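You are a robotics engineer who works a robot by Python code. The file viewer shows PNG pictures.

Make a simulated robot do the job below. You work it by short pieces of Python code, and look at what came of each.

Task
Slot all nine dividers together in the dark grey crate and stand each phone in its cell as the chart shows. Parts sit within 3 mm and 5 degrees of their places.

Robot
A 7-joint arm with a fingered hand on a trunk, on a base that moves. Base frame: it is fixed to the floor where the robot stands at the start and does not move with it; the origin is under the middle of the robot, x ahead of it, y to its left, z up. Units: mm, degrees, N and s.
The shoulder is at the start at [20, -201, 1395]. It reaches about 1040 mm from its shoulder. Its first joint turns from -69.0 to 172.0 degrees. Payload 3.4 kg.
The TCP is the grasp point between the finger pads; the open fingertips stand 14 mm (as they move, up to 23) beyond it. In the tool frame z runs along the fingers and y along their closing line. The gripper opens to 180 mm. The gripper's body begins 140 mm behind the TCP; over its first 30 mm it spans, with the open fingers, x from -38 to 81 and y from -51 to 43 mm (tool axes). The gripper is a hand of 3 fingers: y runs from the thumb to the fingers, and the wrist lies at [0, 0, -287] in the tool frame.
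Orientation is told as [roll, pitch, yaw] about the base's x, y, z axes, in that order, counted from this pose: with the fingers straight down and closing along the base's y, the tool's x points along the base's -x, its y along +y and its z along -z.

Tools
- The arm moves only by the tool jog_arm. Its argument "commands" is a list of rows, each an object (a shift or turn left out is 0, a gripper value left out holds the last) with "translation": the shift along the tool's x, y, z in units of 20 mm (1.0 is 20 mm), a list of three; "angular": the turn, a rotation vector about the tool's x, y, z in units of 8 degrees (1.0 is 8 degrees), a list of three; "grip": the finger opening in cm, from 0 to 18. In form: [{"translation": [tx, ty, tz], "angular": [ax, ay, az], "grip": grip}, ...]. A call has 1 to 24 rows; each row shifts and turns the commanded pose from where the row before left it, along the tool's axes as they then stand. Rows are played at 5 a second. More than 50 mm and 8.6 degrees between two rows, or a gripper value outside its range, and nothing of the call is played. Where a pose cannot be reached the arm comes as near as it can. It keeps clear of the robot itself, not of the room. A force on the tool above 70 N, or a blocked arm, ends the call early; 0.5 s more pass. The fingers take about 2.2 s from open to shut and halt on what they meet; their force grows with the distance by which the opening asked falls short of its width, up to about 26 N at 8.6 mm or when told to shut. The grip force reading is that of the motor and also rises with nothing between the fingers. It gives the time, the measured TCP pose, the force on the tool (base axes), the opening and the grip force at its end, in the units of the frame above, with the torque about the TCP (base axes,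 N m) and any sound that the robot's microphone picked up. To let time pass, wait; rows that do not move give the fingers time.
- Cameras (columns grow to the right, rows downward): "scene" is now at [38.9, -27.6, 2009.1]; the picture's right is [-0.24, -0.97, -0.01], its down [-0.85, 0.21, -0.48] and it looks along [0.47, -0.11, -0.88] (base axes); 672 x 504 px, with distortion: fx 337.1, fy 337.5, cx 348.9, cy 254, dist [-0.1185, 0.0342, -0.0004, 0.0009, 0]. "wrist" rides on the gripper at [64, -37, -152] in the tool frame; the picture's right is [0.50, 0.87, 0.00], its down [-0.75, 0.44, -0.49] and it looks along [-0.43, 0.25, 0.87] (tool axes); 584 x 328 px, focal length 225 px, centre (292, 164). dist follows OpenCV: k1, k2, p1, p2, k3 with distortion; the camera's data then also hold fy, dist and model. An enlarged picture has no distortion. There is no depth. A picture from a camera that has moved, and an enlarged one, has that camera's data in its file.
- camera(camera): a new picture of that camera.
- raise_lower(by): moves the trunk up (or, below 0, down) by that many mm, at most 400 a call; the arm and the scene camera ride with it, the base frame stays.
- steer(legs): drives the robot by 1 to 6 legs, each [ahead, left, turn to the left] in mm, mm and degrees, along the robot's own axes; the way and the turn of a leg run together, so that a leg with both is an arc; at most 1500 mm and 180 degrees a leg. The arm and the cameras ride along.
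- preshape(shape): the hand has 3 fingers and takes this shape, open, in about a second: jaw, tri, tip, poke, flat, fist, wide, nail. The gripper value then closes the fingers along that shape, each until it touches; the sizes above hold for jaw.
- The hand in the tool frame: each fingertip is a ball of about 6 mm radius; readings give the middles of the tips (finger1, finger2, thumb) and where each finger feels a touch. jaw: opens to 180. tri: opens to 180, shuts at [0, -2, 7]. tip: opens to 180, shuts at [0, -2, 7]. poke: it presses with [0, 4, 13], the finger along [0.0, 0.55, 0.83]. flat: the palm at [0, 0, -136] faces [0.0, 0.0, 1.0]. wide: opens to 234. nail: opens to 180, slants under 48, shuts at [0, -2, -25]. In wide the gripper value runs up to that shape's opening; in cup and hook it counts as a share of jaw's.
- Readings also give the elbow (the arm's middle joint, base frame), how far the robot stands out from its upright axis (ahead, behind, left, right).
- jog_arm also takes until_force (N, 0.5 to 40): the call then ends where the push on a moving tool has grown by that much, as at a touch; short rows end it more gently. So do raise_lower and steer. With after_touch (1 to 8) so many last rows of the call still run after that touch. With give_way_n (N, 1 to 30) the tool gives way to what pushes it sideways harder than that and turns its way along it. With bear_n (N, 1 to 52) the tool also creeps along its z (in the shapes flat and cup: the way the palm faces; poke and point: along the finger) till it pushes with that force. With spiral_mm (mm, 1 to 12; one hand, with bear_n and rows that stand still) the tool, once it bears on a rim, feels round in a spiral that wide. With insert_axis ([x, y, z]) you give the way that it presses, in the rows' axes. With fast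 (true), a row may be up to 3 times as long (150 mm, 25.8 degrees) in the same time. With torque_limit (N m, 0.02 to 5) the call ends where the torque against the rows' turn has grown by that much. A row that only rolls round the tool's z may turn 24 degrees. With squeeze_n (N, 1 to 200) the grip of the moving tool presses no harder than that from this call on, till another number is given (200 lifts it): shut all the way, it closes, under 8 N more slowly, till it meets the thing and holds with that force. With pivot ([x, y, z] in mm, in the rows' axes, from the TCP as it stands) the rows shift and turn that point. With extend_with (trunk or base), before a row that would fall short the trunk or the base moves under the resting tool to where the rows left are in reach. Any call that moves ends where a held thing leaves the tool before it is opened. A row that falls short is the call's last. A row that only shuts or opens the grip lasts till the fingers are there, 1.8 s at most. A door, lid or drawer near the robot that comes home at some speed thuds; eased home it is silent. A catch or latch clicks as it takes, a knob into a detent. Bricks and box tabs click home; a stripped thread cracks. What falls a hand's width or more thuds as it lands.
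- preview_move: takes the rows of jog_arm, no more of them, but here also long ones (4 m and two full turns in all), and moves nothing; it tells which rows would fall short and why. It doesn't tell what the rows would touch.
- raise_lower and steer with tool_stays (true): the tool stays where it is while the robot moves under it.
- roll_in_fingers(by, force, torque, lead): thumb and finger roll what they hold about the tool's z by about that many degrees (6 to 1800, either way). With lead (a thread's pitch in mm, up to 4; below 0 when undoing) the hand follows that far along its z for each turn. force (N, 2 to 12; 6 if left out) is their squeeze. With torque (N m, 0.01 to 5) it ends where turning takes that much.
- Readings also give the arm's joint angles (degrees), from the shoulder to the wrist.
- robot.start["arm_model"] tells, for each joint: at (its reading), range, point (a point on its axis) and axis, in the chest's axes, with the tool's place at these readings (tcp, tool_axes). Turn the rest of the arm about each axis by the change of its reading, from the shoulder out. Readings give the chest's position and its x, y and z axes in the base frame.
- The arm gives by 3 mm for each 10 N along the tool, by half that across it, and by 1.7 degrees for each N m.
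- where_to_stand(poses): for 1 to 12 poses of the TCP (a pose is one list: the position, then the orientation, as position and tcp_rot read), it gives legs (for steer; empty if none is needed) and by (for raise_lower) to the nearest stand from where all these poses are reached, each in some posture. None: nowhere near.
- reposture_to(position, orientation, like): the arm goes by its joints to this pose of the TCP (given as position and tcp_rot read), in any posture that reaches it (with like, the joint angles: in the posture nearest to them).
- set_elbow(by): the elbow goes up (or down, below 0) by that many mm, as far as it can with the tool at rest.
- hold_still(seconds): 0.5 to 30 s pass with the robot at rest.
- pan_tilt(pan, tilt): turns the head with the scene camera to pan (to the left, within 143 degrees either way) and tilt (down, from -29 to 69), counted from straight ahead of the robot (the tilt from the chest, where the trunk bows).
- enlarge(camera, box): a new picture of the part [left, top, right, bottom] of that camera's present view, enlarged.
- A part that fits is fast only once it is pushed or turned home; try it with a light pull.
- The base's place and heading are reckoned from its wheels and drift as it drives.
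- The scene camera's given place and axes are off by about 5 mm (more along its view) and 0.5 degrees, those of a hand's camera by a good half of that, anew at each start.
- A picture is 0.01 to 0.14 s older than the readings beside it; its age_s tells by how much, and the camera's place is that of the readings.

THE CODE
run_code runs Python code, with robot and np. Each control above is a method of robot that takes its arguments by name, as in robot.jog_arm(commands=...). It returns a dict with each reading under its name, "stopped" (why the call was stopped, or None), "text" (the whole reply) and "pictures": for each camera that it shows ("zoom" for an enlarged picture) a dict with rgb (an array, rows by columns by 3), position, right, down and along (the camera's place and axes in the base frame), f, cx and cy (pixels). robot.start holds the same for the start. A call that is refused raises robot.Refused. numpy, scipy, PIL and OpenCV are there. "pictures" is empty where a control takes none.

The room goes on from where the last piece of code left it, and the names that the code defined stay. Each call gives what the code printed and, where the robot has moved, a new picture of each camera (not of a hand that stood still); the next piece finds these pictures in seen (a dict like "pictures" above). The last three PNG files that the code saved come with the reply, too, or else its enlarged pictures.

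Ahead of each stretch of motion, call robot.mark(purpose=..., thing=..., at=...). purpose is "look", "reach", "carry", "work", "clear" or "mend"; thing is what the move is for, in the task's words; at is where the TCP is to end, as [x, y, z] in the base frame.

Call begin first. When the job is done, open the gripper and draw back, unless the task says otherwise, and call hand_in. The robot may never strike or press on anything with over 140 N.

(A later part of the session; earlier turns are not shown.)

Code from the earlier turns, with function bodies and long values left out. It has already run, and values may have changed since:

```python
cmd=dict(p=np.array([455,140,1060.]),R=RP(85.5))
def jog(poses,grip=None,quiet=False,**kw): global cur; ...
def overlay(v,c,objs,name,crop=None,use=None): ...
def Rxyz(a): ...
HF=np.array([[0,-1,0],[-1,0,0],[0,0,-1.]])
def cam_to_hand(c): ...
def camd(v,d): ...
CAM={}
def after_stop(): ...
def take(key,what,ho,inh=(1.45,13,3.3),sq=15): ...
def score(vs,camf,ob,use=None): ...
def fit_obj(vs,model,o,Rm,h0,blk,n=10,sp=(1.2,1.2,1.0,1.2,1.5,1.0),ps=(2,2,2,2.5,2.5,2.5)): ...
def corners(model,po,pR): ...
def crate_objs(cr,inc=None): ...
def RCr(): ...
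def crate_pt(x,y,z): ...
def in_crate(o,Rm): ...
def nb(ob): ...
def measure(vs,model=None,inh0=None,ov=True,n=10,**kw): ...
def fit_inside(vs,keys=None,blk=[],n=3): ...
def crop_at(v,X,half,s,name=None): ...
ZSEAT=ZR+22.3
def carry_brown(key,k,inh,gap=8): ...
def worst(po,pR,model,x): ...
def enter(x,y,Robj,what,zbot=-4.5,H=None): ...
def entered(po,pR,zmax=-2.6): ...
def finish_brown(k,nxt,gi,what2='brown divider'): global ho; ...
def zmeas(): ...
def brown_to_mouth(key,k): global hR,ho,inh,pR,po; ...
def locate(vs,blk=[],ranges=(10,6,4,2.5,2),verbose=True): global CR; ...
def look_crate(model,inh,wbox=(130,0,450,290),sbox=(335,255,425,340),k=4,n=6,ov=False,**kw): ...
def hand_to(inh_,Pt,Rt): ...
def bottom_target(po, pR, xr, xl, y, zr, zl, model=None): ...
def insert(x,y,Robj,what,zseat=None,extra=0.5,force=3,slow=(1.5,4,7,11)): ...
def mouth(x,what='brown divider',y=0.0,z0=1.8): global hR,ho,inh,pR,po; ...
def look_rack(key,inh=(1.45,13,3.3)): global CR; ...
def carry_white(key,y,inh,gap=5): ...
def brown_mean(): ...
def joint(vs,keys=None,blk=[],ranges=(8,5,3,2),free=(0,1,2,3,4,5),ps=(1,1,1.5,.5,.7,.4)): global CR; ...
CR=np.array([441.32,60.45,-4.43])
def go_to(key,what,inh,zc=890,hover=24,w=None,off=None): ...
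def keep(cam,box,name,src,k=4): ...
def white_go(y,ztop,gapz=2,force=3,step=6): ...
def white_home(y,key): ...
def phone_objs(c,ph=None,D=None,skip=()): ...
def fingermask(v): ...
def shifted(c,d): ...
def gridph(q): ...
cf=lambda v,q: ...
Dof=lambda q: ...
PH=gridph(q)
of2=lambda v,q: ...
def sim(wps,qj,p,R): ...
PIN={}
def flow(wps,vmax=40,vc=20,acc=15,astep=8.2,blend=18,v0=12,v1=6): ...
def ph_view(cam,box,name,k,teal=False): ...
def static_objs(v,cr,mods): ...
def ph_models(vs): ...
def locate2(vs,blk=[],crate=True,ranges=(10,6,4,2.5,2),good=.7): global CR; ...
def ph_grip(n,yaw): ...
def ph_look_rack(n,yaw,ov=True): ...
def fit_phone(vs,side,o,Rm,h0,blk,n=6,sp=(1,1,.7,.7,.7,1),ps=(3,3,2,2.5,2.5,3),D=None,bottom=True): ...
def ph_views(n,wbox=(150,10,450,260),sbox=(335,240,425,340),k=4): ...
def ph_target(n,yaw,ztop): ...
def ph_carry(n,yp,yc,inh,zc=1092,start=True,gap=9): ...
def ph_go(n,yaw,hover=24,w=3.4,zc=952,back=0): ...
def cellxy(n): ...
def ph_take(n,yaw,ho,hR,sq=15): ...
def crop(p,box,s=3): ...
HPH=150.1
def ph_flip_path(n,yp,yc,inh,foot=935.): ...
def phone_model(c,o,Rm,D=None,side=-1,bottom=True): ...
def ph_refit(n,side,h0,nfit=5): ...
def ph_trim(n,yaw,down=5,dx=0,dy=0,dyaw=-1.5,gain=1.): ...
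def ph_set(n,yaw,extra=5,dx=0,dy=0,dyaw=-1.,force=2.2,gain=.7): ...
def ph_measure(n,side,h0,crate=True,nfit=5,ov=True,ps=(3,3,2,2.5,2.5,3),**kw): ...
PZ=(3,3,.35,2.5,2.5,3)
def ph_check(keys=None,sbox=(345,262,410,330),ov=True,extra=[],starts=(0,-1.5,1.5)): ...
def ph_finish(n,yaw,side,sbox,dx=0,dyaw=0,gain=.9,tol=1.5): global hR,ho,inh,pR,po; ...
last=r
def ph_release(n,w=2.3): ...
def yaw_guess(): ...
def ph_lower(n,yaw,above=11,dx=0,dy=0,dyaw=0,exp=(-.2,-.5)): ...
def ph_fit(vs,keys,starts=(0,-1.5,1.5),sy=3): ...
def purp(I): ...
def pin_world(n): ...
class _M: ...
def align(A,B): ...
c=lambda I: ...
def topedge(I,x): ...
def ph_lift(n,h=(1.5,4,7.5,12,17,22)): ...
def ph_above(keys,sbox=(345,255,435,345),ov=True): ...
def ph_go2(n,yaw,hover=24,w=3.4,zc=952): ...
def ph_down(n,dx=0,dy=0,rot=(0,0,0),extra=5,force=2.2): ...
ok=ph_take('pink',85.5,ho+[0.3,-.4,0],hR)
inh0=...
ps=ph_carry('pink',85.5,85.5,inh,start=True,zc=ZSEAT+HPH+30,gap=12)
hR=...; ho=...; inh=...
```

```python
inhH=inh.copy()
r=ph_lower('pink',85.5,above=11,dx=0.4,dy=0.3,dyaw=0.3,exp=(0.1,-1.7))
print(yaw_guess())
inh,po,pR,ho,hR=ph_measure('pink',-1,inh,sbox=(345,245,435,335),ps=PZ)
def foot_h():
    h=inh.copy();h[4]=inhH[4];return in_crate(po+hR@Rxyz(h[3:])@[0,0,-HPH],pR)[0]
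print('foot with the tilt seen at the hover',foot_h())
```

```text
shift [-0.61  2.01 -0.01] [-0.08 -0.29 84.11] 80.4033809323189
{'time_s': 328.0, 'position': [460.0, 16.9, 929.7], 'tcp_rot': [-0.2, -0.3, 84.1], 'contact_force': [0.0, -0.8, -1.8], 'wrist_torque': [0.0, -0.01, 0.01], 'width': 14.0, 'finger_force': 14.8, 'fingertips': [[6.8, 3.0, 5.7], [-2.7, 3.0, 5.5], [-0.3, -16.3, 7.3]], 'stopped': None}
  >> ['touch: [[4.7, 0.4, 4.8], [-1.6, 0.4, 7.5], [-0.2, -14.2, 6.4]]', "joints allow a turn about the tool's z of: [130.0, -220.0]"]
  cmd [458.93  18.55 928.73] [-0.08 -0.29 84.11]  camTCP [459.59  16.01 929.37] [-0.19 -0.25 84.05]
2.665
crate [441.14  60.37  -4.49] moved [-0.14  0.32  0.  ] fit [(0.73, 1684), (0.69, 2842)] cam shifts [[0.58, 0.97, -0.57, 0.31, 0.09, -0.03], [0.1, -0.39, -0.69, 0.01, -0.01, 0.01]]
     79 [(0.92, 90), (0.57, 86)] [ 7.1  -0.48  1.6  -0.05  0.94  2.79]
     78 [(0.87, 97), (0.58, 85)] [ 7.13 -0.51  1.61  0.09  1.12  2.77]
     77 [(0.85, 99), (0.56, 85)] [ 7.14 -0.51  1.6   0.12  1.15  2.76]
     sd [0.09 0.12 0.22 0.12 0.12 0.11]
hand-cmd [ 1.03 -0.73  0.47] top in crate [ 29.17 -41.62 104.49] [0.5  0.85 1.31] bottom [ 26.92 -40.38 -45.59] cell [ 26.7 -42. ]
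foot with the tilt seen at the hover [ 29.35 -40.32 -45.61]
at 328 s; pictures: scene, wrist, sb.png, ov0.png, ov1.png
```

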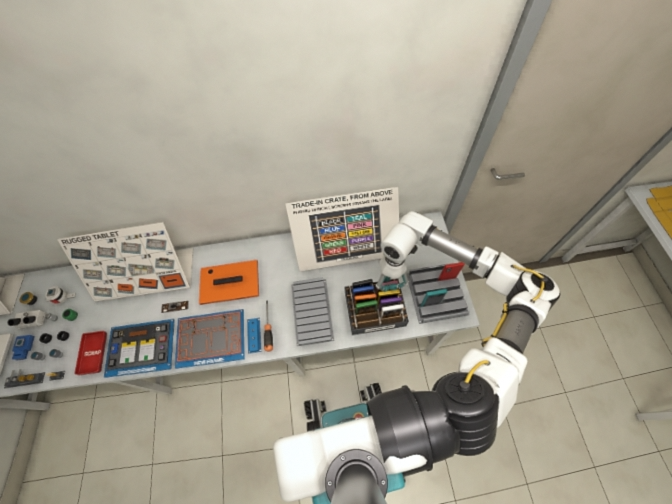

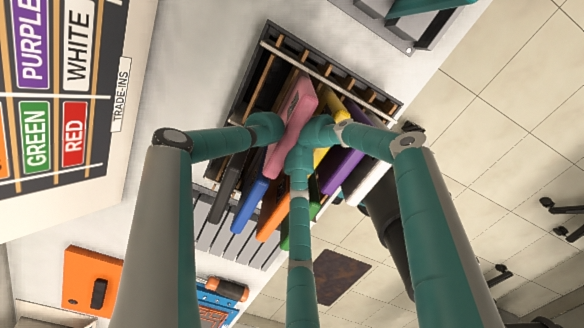

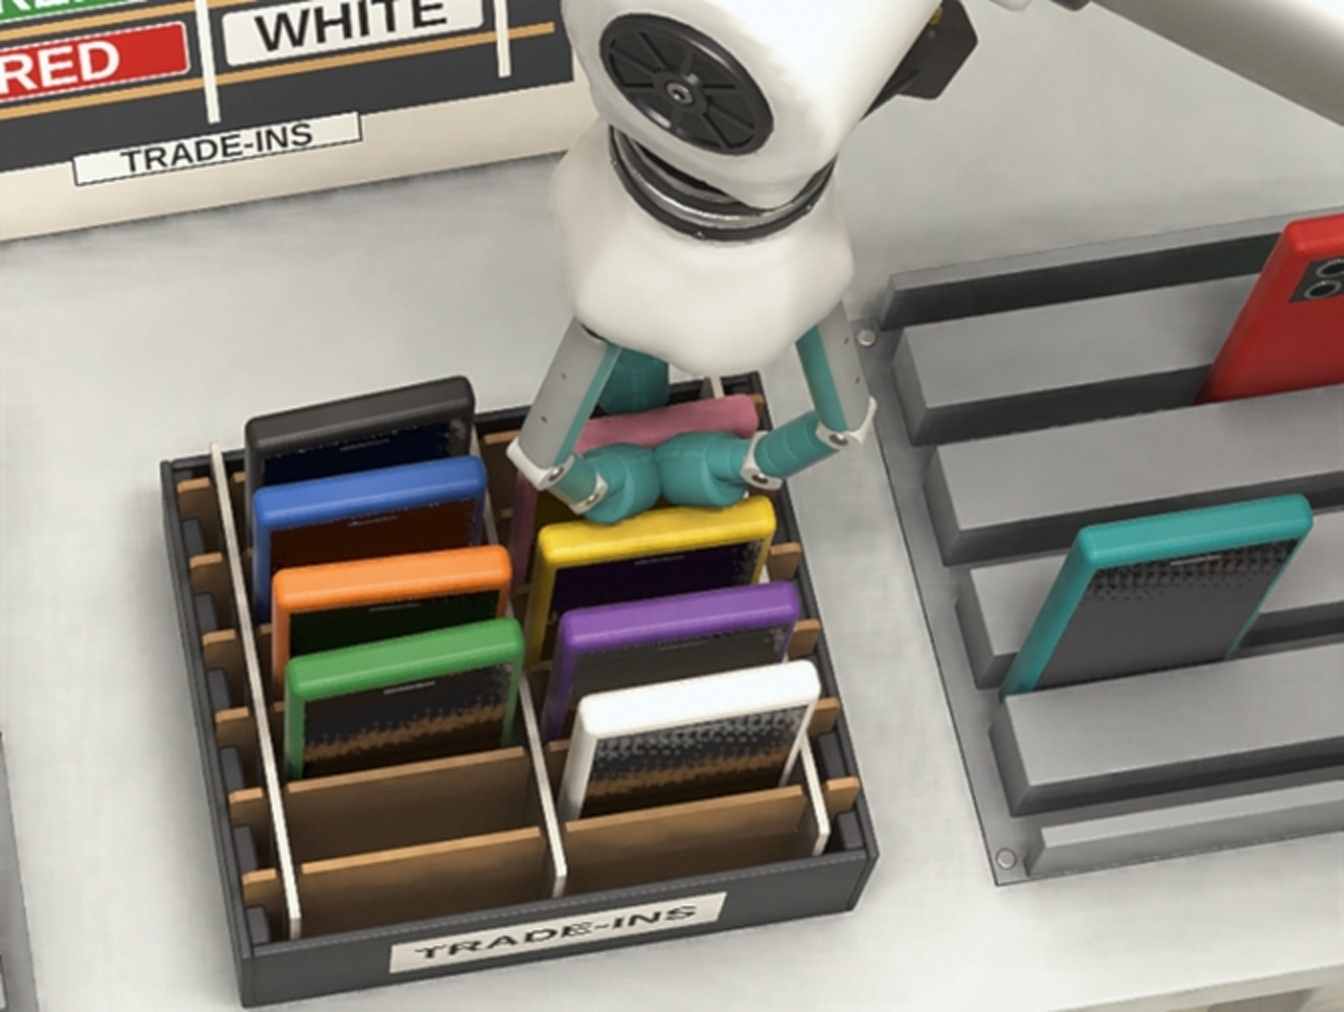

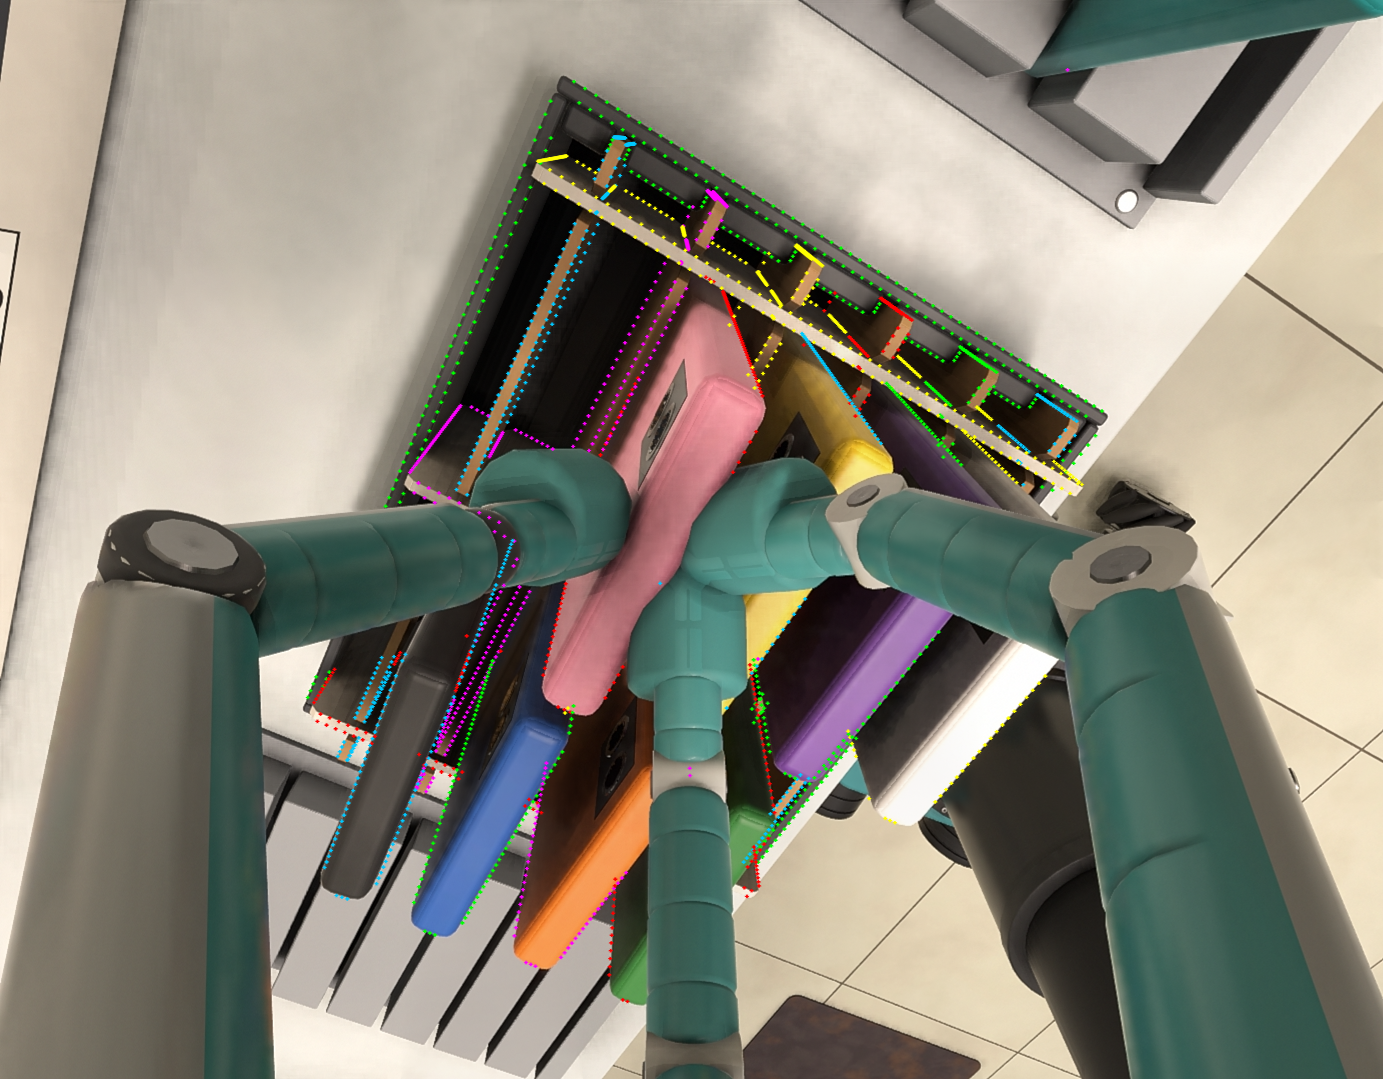

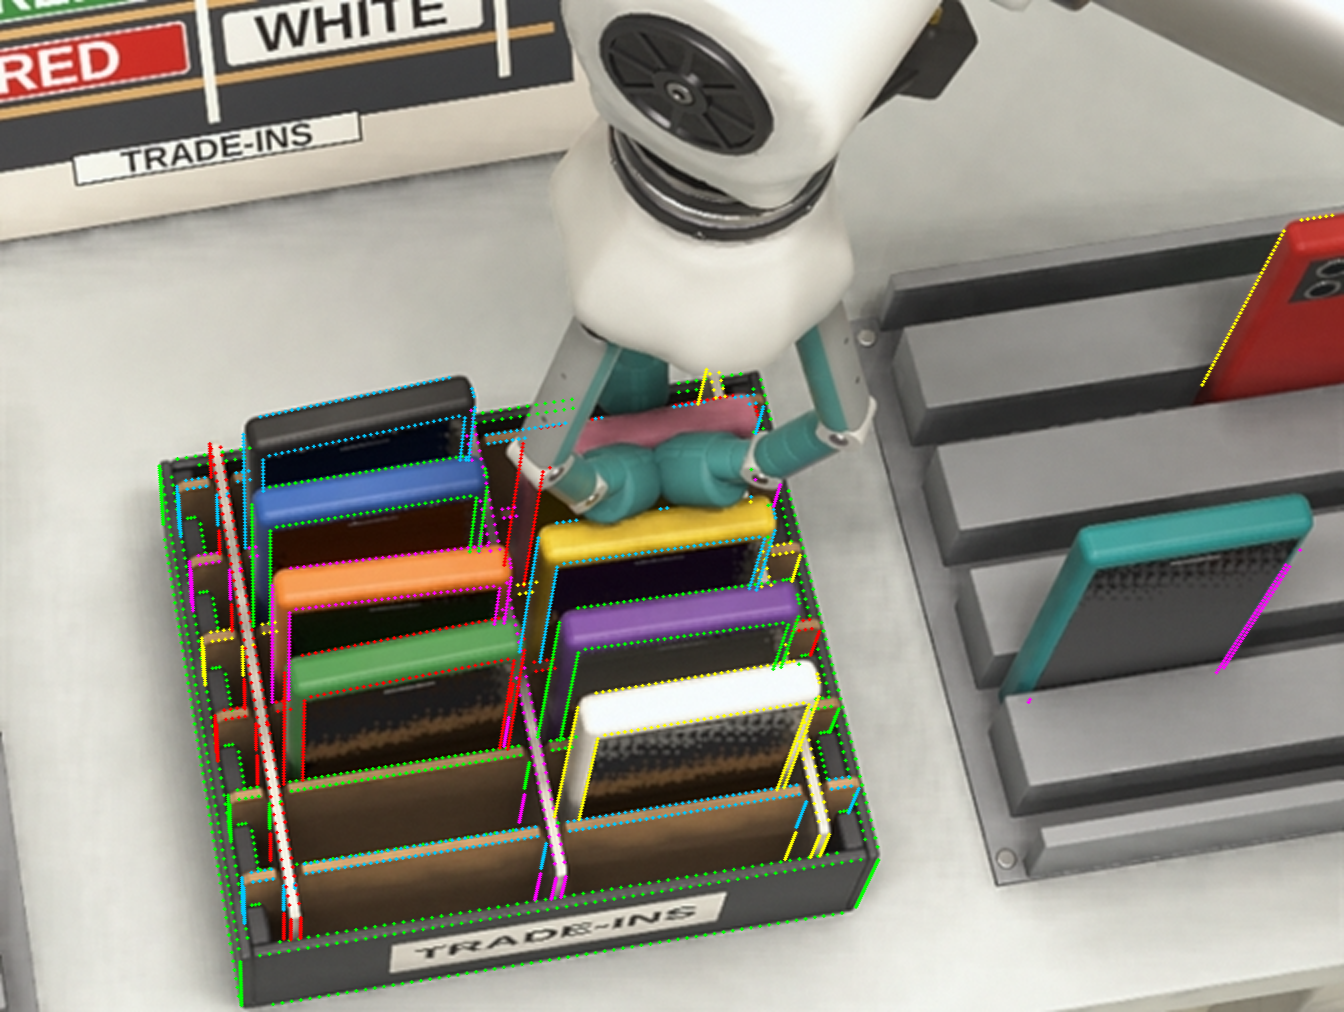

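```python
def ph_refit2(n,side,h0,ps=(3,3,.35,2.5,.25,3),nfit=3,ov=True):
    vs=['wb','sb'];mods=ph_models(vs);o,Rm=cam_to_hand(CAM['wb']);st=nb(static_objs('wb',CR,mods))
    h,M=fit_phone(vs,side,o,Rm,h0,st,n=nfit,ps=ps,sp=(.6,.6,.2,.4,.2,.6),bottom=False);po,pR=o+Rm@h[:3],Rm@Rxyz(h[3:])
    print('top in crate',*in_crate(po,pR),'bottom',in_crate(po+pR@[0,0,-HPH],pR)[0],'cell',cellxy(n))
    if ov:
        for i,v in enumerate(vs):overlay(v,CAM[v],[(M[v],po,pR)]+st,'ov%d'%i)
    return h,po,pR,o,Rm
h0=inh.copy();h0[4]=inhH[4];h0[2]=inhH[2]
_=ph_refit2('pink',-1,h0,ps=(3,3,.35,2.5,2.5,3),ov=False)
inh,po,pR,ho,hR=ph_refit2('pink',-1,h0)
```

```text
73 [(0.96, 75), (0.57, 86)] [ 7.04 -0.42  1.58 -0.24  0.73  2.8 ]
     73 [(0.96, 75), (0.57, 86)] [ 7.04 -0.42  1.58 -0.24  0.73  2.8 ]
     73 [(0.96, 75), (0.57, 86)] [ 7.04 -0.42  1.58 -0.24  0.73  2.8 ]
     sd [0.11 0.13 0.23 0.18 0.21 0.11]
top in crate [ 29.12 -41.56 104.47] [0.31 0.64 1.32] bottom [ 27.42 -40.79 -45.62] cell [ 26.7 -42. ]
     68 [(0.91, 75), (0.56, 87)] [ 6.81 -0.25  1.49 -0.52  0.33  2.73]
     67 [(0.9, 74), (0.55, 87)] [ 6.82 -0.26  1.5  -0.53  0.33  2.75]
     66 [(0.9, 74), (0.55, 87)] [ 6.82 -0.25  1.5  -0.54  0.32  2.75]
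     sd [0.13 0.14 0.24 0.16 0.18 0.12]
top in crate [ 28.89 -41.39 104.38] [0.03 0.24 1.25] bottom [ 28.26 -41.33 -45.72] cell [ 26.7 -42. ]
at 328 s; pictures: ov0.png, ov1.png
```

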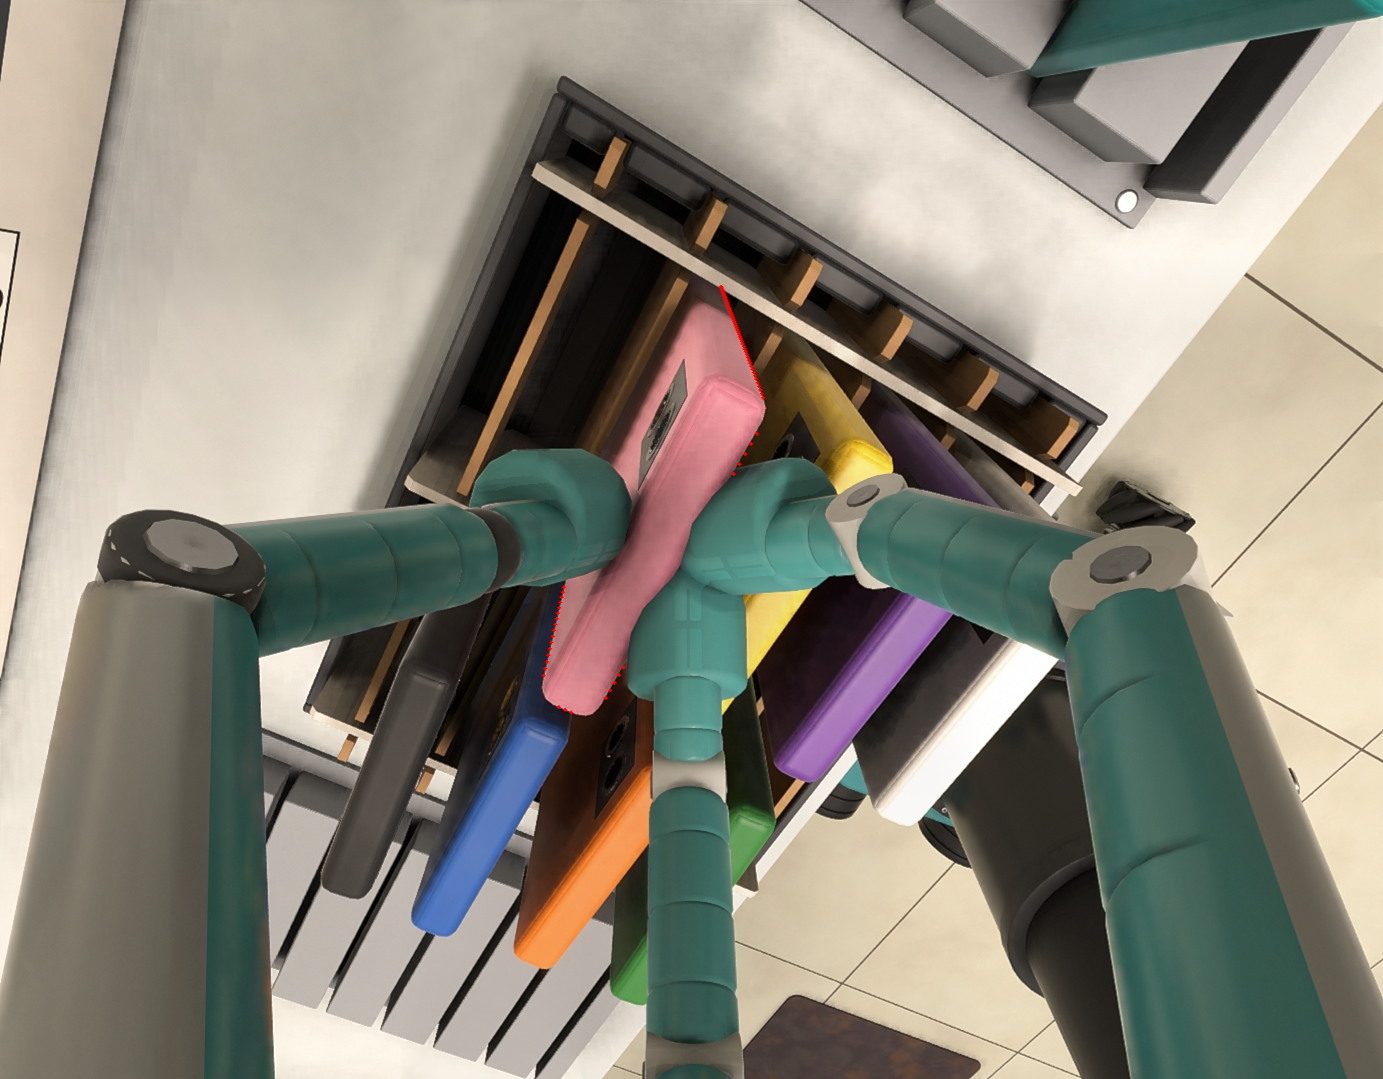

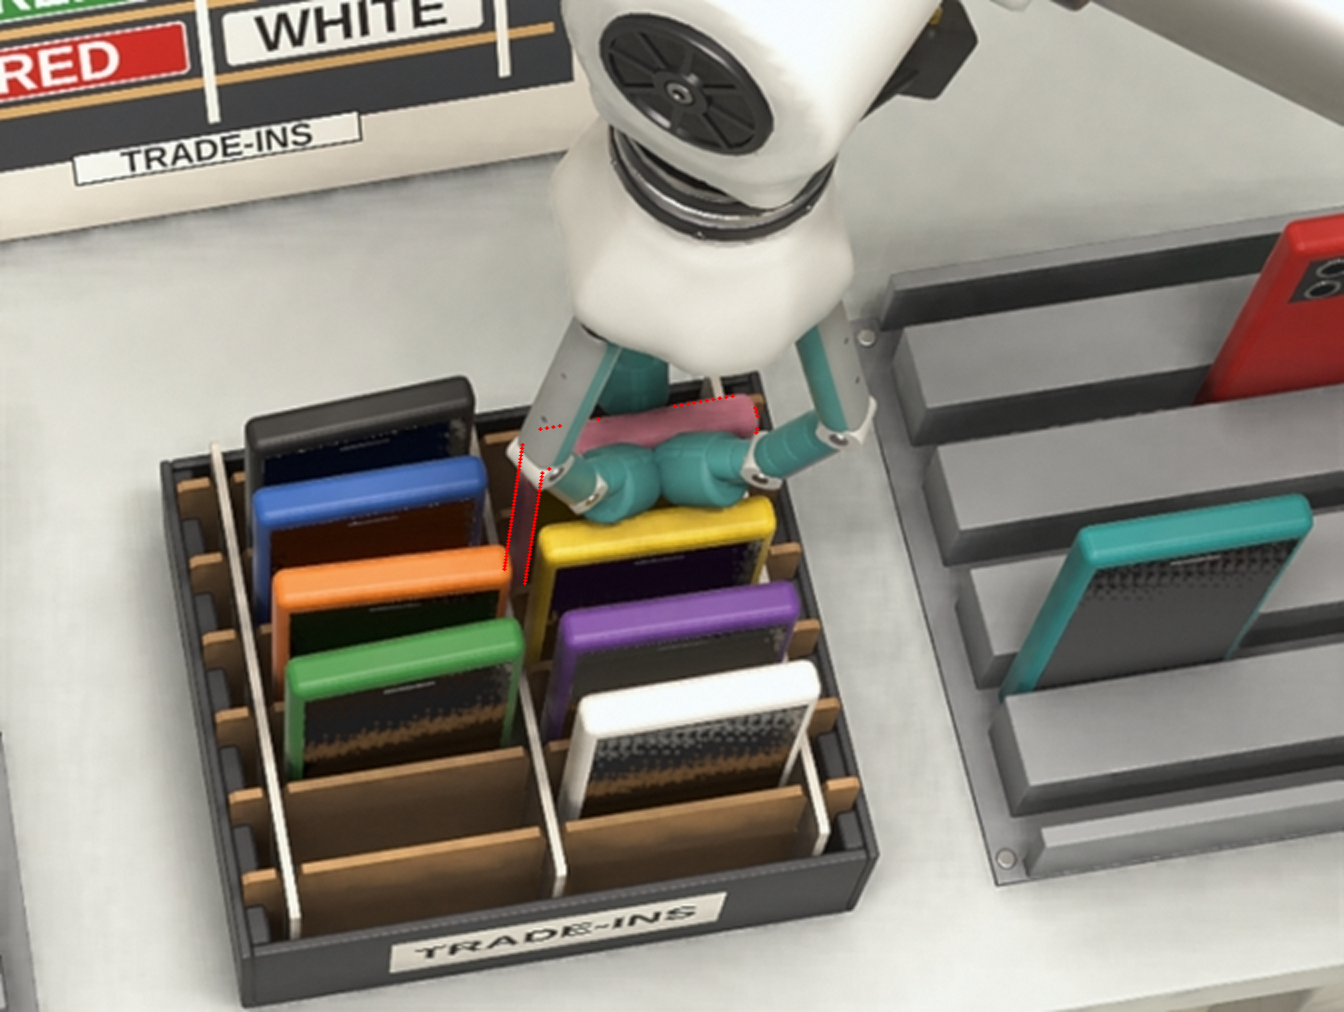

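```python
ok=ph_down('pink',dx=-1.4,dy=-.4,rot=(0,0,-.7))
_=ph_measure('pink',-1,inh,sbox=(345,245,435,335),ps=PZ,nfit=1,ov=False)
h0=inh.copy();h0[4]=.15
inh,po,pR,ho,hR=ph_refit2('pink',-1,h0)
```

```text
shift [-1.42 -0.21  0.  ] [-0.08 -0.29 83.41] 11.004204499261505
{'time_s': 329.9, 'position': [457.5, 15.9, 917.4], 'tcp_rot': [-0.1, -0.5, 83.6], 'contact_force': [0.7, 0.9, -2.1], 'wrist_torque': [-0.02, 0.0, 0.0], 'width': 14.3, 'finger_force': 15.3, 'fingertips': [[6.8, 3.0, 5.7], [-2.7, 3.0, 5.5], [-0.3, -16.3, 7.3]], 'stopped': "stopped in row 7: the force on the tool changed by as much as was asked; the commanded pose now lies on the row's line, as far along as the tool got"}
  >> ['touch: [[5.5, 0.4, 5.1], [-1.7, 0.1, 7.8], [-0.2, -13.7, 6.9]]', "joints allow a turn about the tool's z of: [130.0, -220.0]", "stopped in row 7: the force on the tool changed by as much as was asked; the commanded pose now lies on the row's line, as far along as the tool got"]
  cmd [457.51  18.34 913.23] [-0.08 -0.29 83.41]  camTCP [456.88  15.61 918.23] [-0.06 -0.41 83.58]
went 11.720016255355972 expected 11.004204499261505
crate [441.06  60.25  -4.5 ] moved [-0.08 -0.12 -0.01] fit [(0.73, 1751), (0.69, 2875)] cam shifts [[0.29, 1.71, -0.38, 0.18, 0.02, -0.07], [0.23, -0.4, -0.74, 0.0, -0.01, 0.01]]
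     76 [(0.9, 95), (0.55, 78)] [ 7.   -0.4   1.62 -0.41  0.48  3.36]
     sd [0.11 0.13 0.23 0.12 0.06 0.12]
hand-cmd [-0.33 -0.5   0.25] top in crate [ 26.39 -41.67  93.37] [0.18 0.42 1.39] bottom [ 25.27 -41.23 -56.72] cell [ 26.7 -42. ]
     63 [(0.91, 71), (0.56, 78)] [ 6.95 -0.37  1.6  -0.4   0.47  3.32]
     63 [(0.9, 71), (0.56, 78)] [ 6.95 -0.38  1.61 -0.39  0.47  3.32]
     63 [(0.9, 71), (0.56, 78)] [ 6.94 -0.37  1.6  -0.4   0.47  3.32]
     sd [0.13 0.14 0.23 0.18 0.19 0.13]
top in crate [ 26.33 -41.64  93.35] [0.19 0.42 1.35] bottom [ 25.23 -41.16 -56.74] cell [ 26.7 -42. ]
at 330 s; pictures: scene, wrist, sb.png, ov0.png, ov1.png
```

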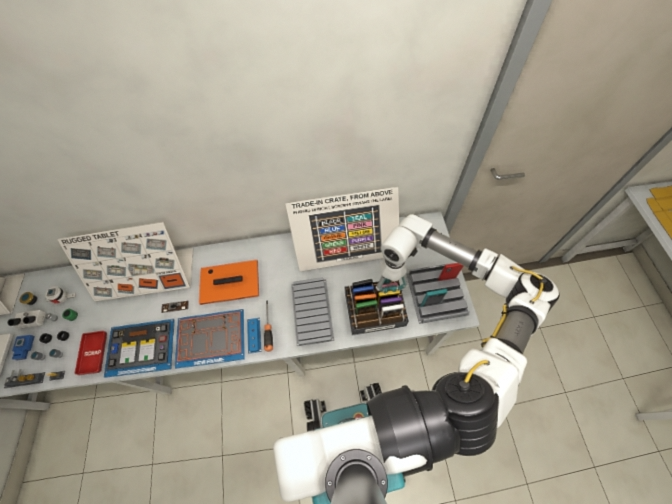

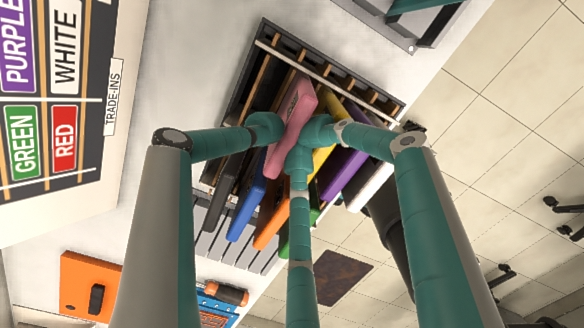

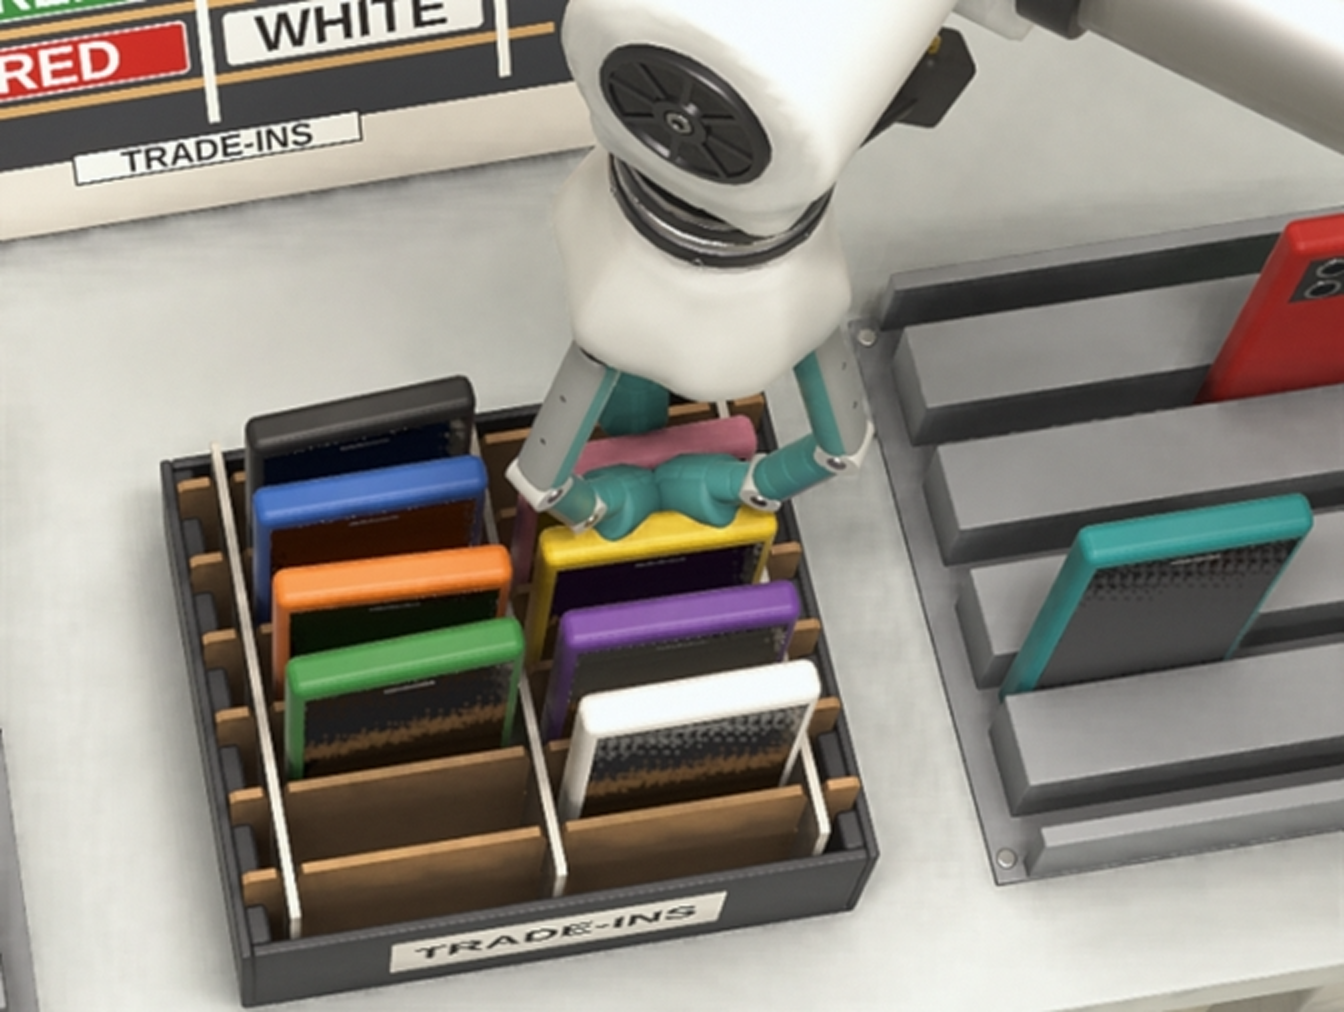

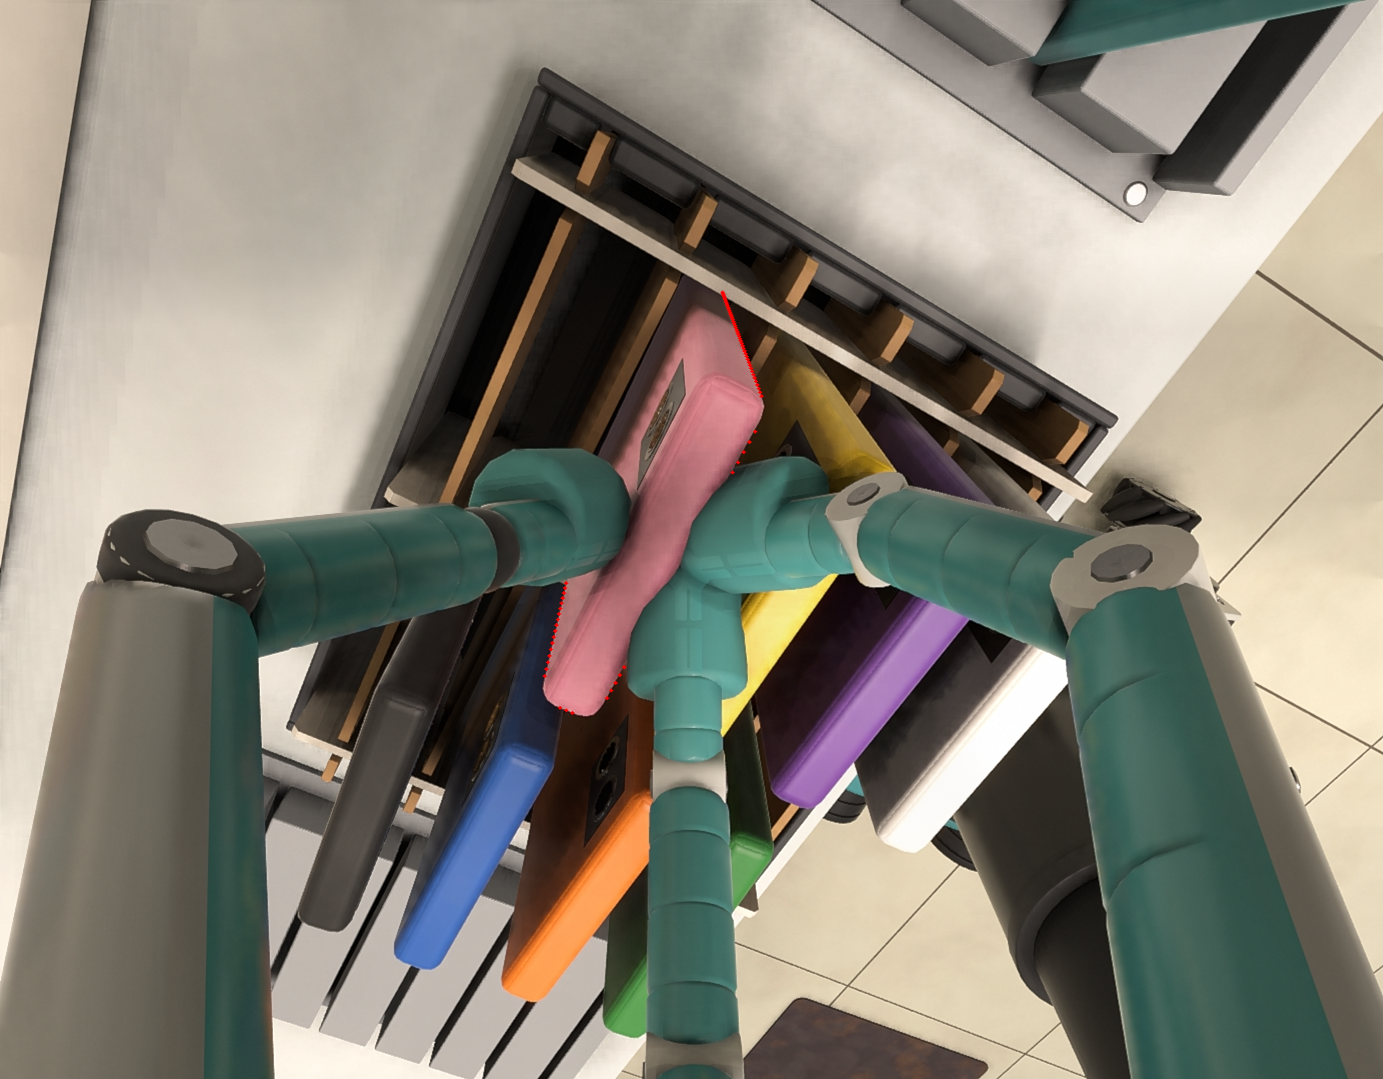

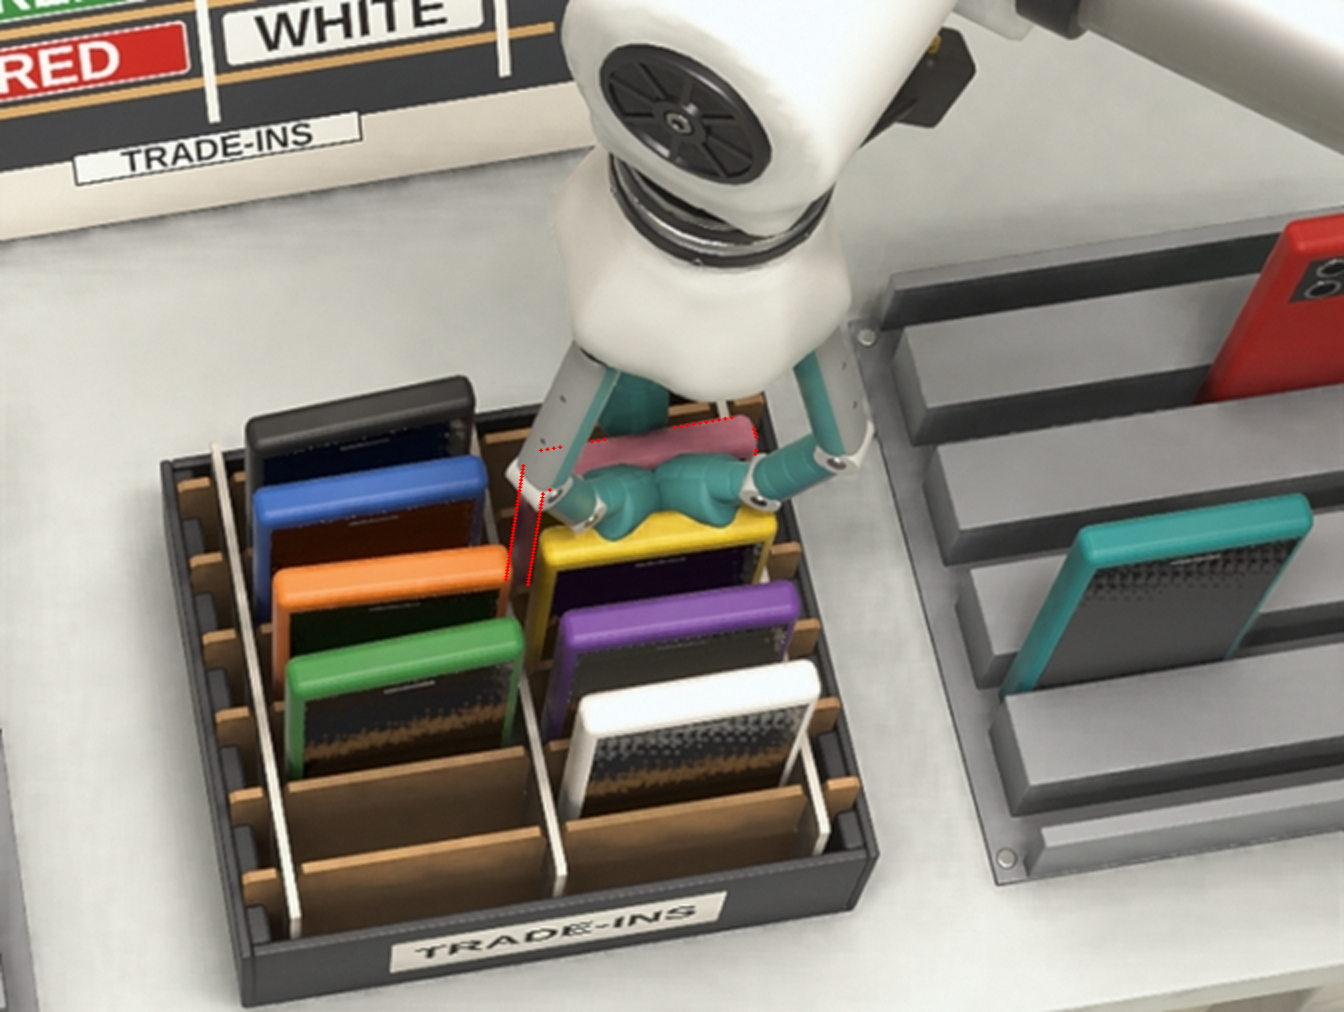

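```python
def ph_letgo(n,inx,w=2.65):
    """second stage of the release: centre the opening on the phone while it widens, then draw up"""
    p0,Rc0=cmd['p'].copy(),cmd['R'];s=(Rc0@HF)@[max(0,inx-4.5),0,0];s[2]=0
    robot.mark(purpose='clear',thing=n+' phone',at=(p0+s+[0,0,22]).round(1).tolist())
    r=jog([(p0+s*.5,Rc0),(p0+s,Rc0),(p0+s+[0,0,.3],Rc0)],grip=w)
    if 'touch:' in r['text'] or r['width']<24: return False
    jog([(p0+s+[0,0,d],Rc0) for d in (2,5,9,14,19,22)]);return True
r=ph_release('pink',w=2.2)
PIN['pink']=np.array([26.2,-41.5,93.3,0,0,.8])
if r['finger_force']<1.5:
    if ph_letgo('pink',inh[0]):
        y=ph_above(['pink','yellow'],sbox=(345,245,435,335))
```

```text
{'time_s': 331.1, 'position': [458.7, 16.3, 917.9], 'tcp_rot': [-0.1, -0.5, 83.6], 'contact_force': [-0.4, -0.4, -0.1], 'wrist_torque': [-0.03, 0.0, 0.0], 'width': 19.5, 'finger_force': 0.1, 'fingertips': [[9.9, 5.4, 6.0], [-5.5, 5.3, 7.7], [-0.1, -19.7, 7.6]], 'stopped': None}
  >> ['mean force: [0.01, -0.05, -0.21]', "joints allow a turn about the tool's z of: [130.0, -220.0]"]
  cmd [457.51  18.34 917.81] [-0.08 -0.29 83.41]  camTCP [456.64  15.63 918.17] [-0.07 -0.46 83.56]
{'time_s': 332.0, 'position': [461.4, 17.1, 918.6], 'tcp_rot': [-0.1, -0.5, 83.6], 'contact_force': [0.0, -0.3, 0.9], 'wrist_torque': [0.01, -0.02, 0.01], 'width': 26.5, 'finger_force': 0.1, 'fingertips': [[17.2, 8.8, 7.1], [-17.1, 10.5, 6.8], [-0.1, -19.7, 7.6]], 'stopped': None}
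  >> ["joints allow a turn about the tool's z of: [130.0, -220.0]"]
  cmd [459.94  18.06 918.11] [-0.08 -0.29 83.41]  camTCP [460.18  16.06 919.7 ] [-0.06 -0.39 83.56]
{'time_s': 333.6, 'position': [459.4, 18.3, 941.8], 'tcp_rot': [-0.1, -0.5, 83.5], 'contact_force': [-0.2, 0.5, 0.4], 'wrist_torque': [0.01, 0.02, 0.01], 'width': 26.9, 'finger_force': 0.0, 'fingertips': [[17.7, 10.1, 6.5], [-16.2, 9.8, 8.0], [-0.1, -19.7, 7.6]], 'stopped': None}
  >> ["joints allow a turn about the tool's z of: [130.0, -220.0]"]
  cmd [459.94  18.06 939.81] [-0.08 -0.29 83.41]  camTCP [460.08  17.87 941.58] [-0.09 -0.39 83.72]
crate [441.17  60.21  -4.47] moved [ 0.11 -0.03  0.04] fit [(0.71, 1817), (0.69, 2996)] cam shifts [[-0.04, -0.02, -0.71, 0.18, 0.09, -0.16], [0.22, -0.49, -0.69, 0.0, -0.01, 0.02]]
pink off centre [-1.36  0.28] yaw 1.75 [(34, -1.4), (34, -1.4), (34, -1.3)]
yellow off centre [0.66 0.52] yaw -1.03 [(30, 0.7), (30, 0.7), (30, 0.6)]
pink off centre [-1.2   0.26] yaw 1.54 [(51, -1.2), (51, -1.2), (51, -1.2)]
yellow off centre [1.4  0.19] yaw -0.9 [(89, 1.4), (83, 0.8), (81, -0.6)]
at 334 s; pictures: scene, wrist, sb.png, ov0.png, ov1.png
```

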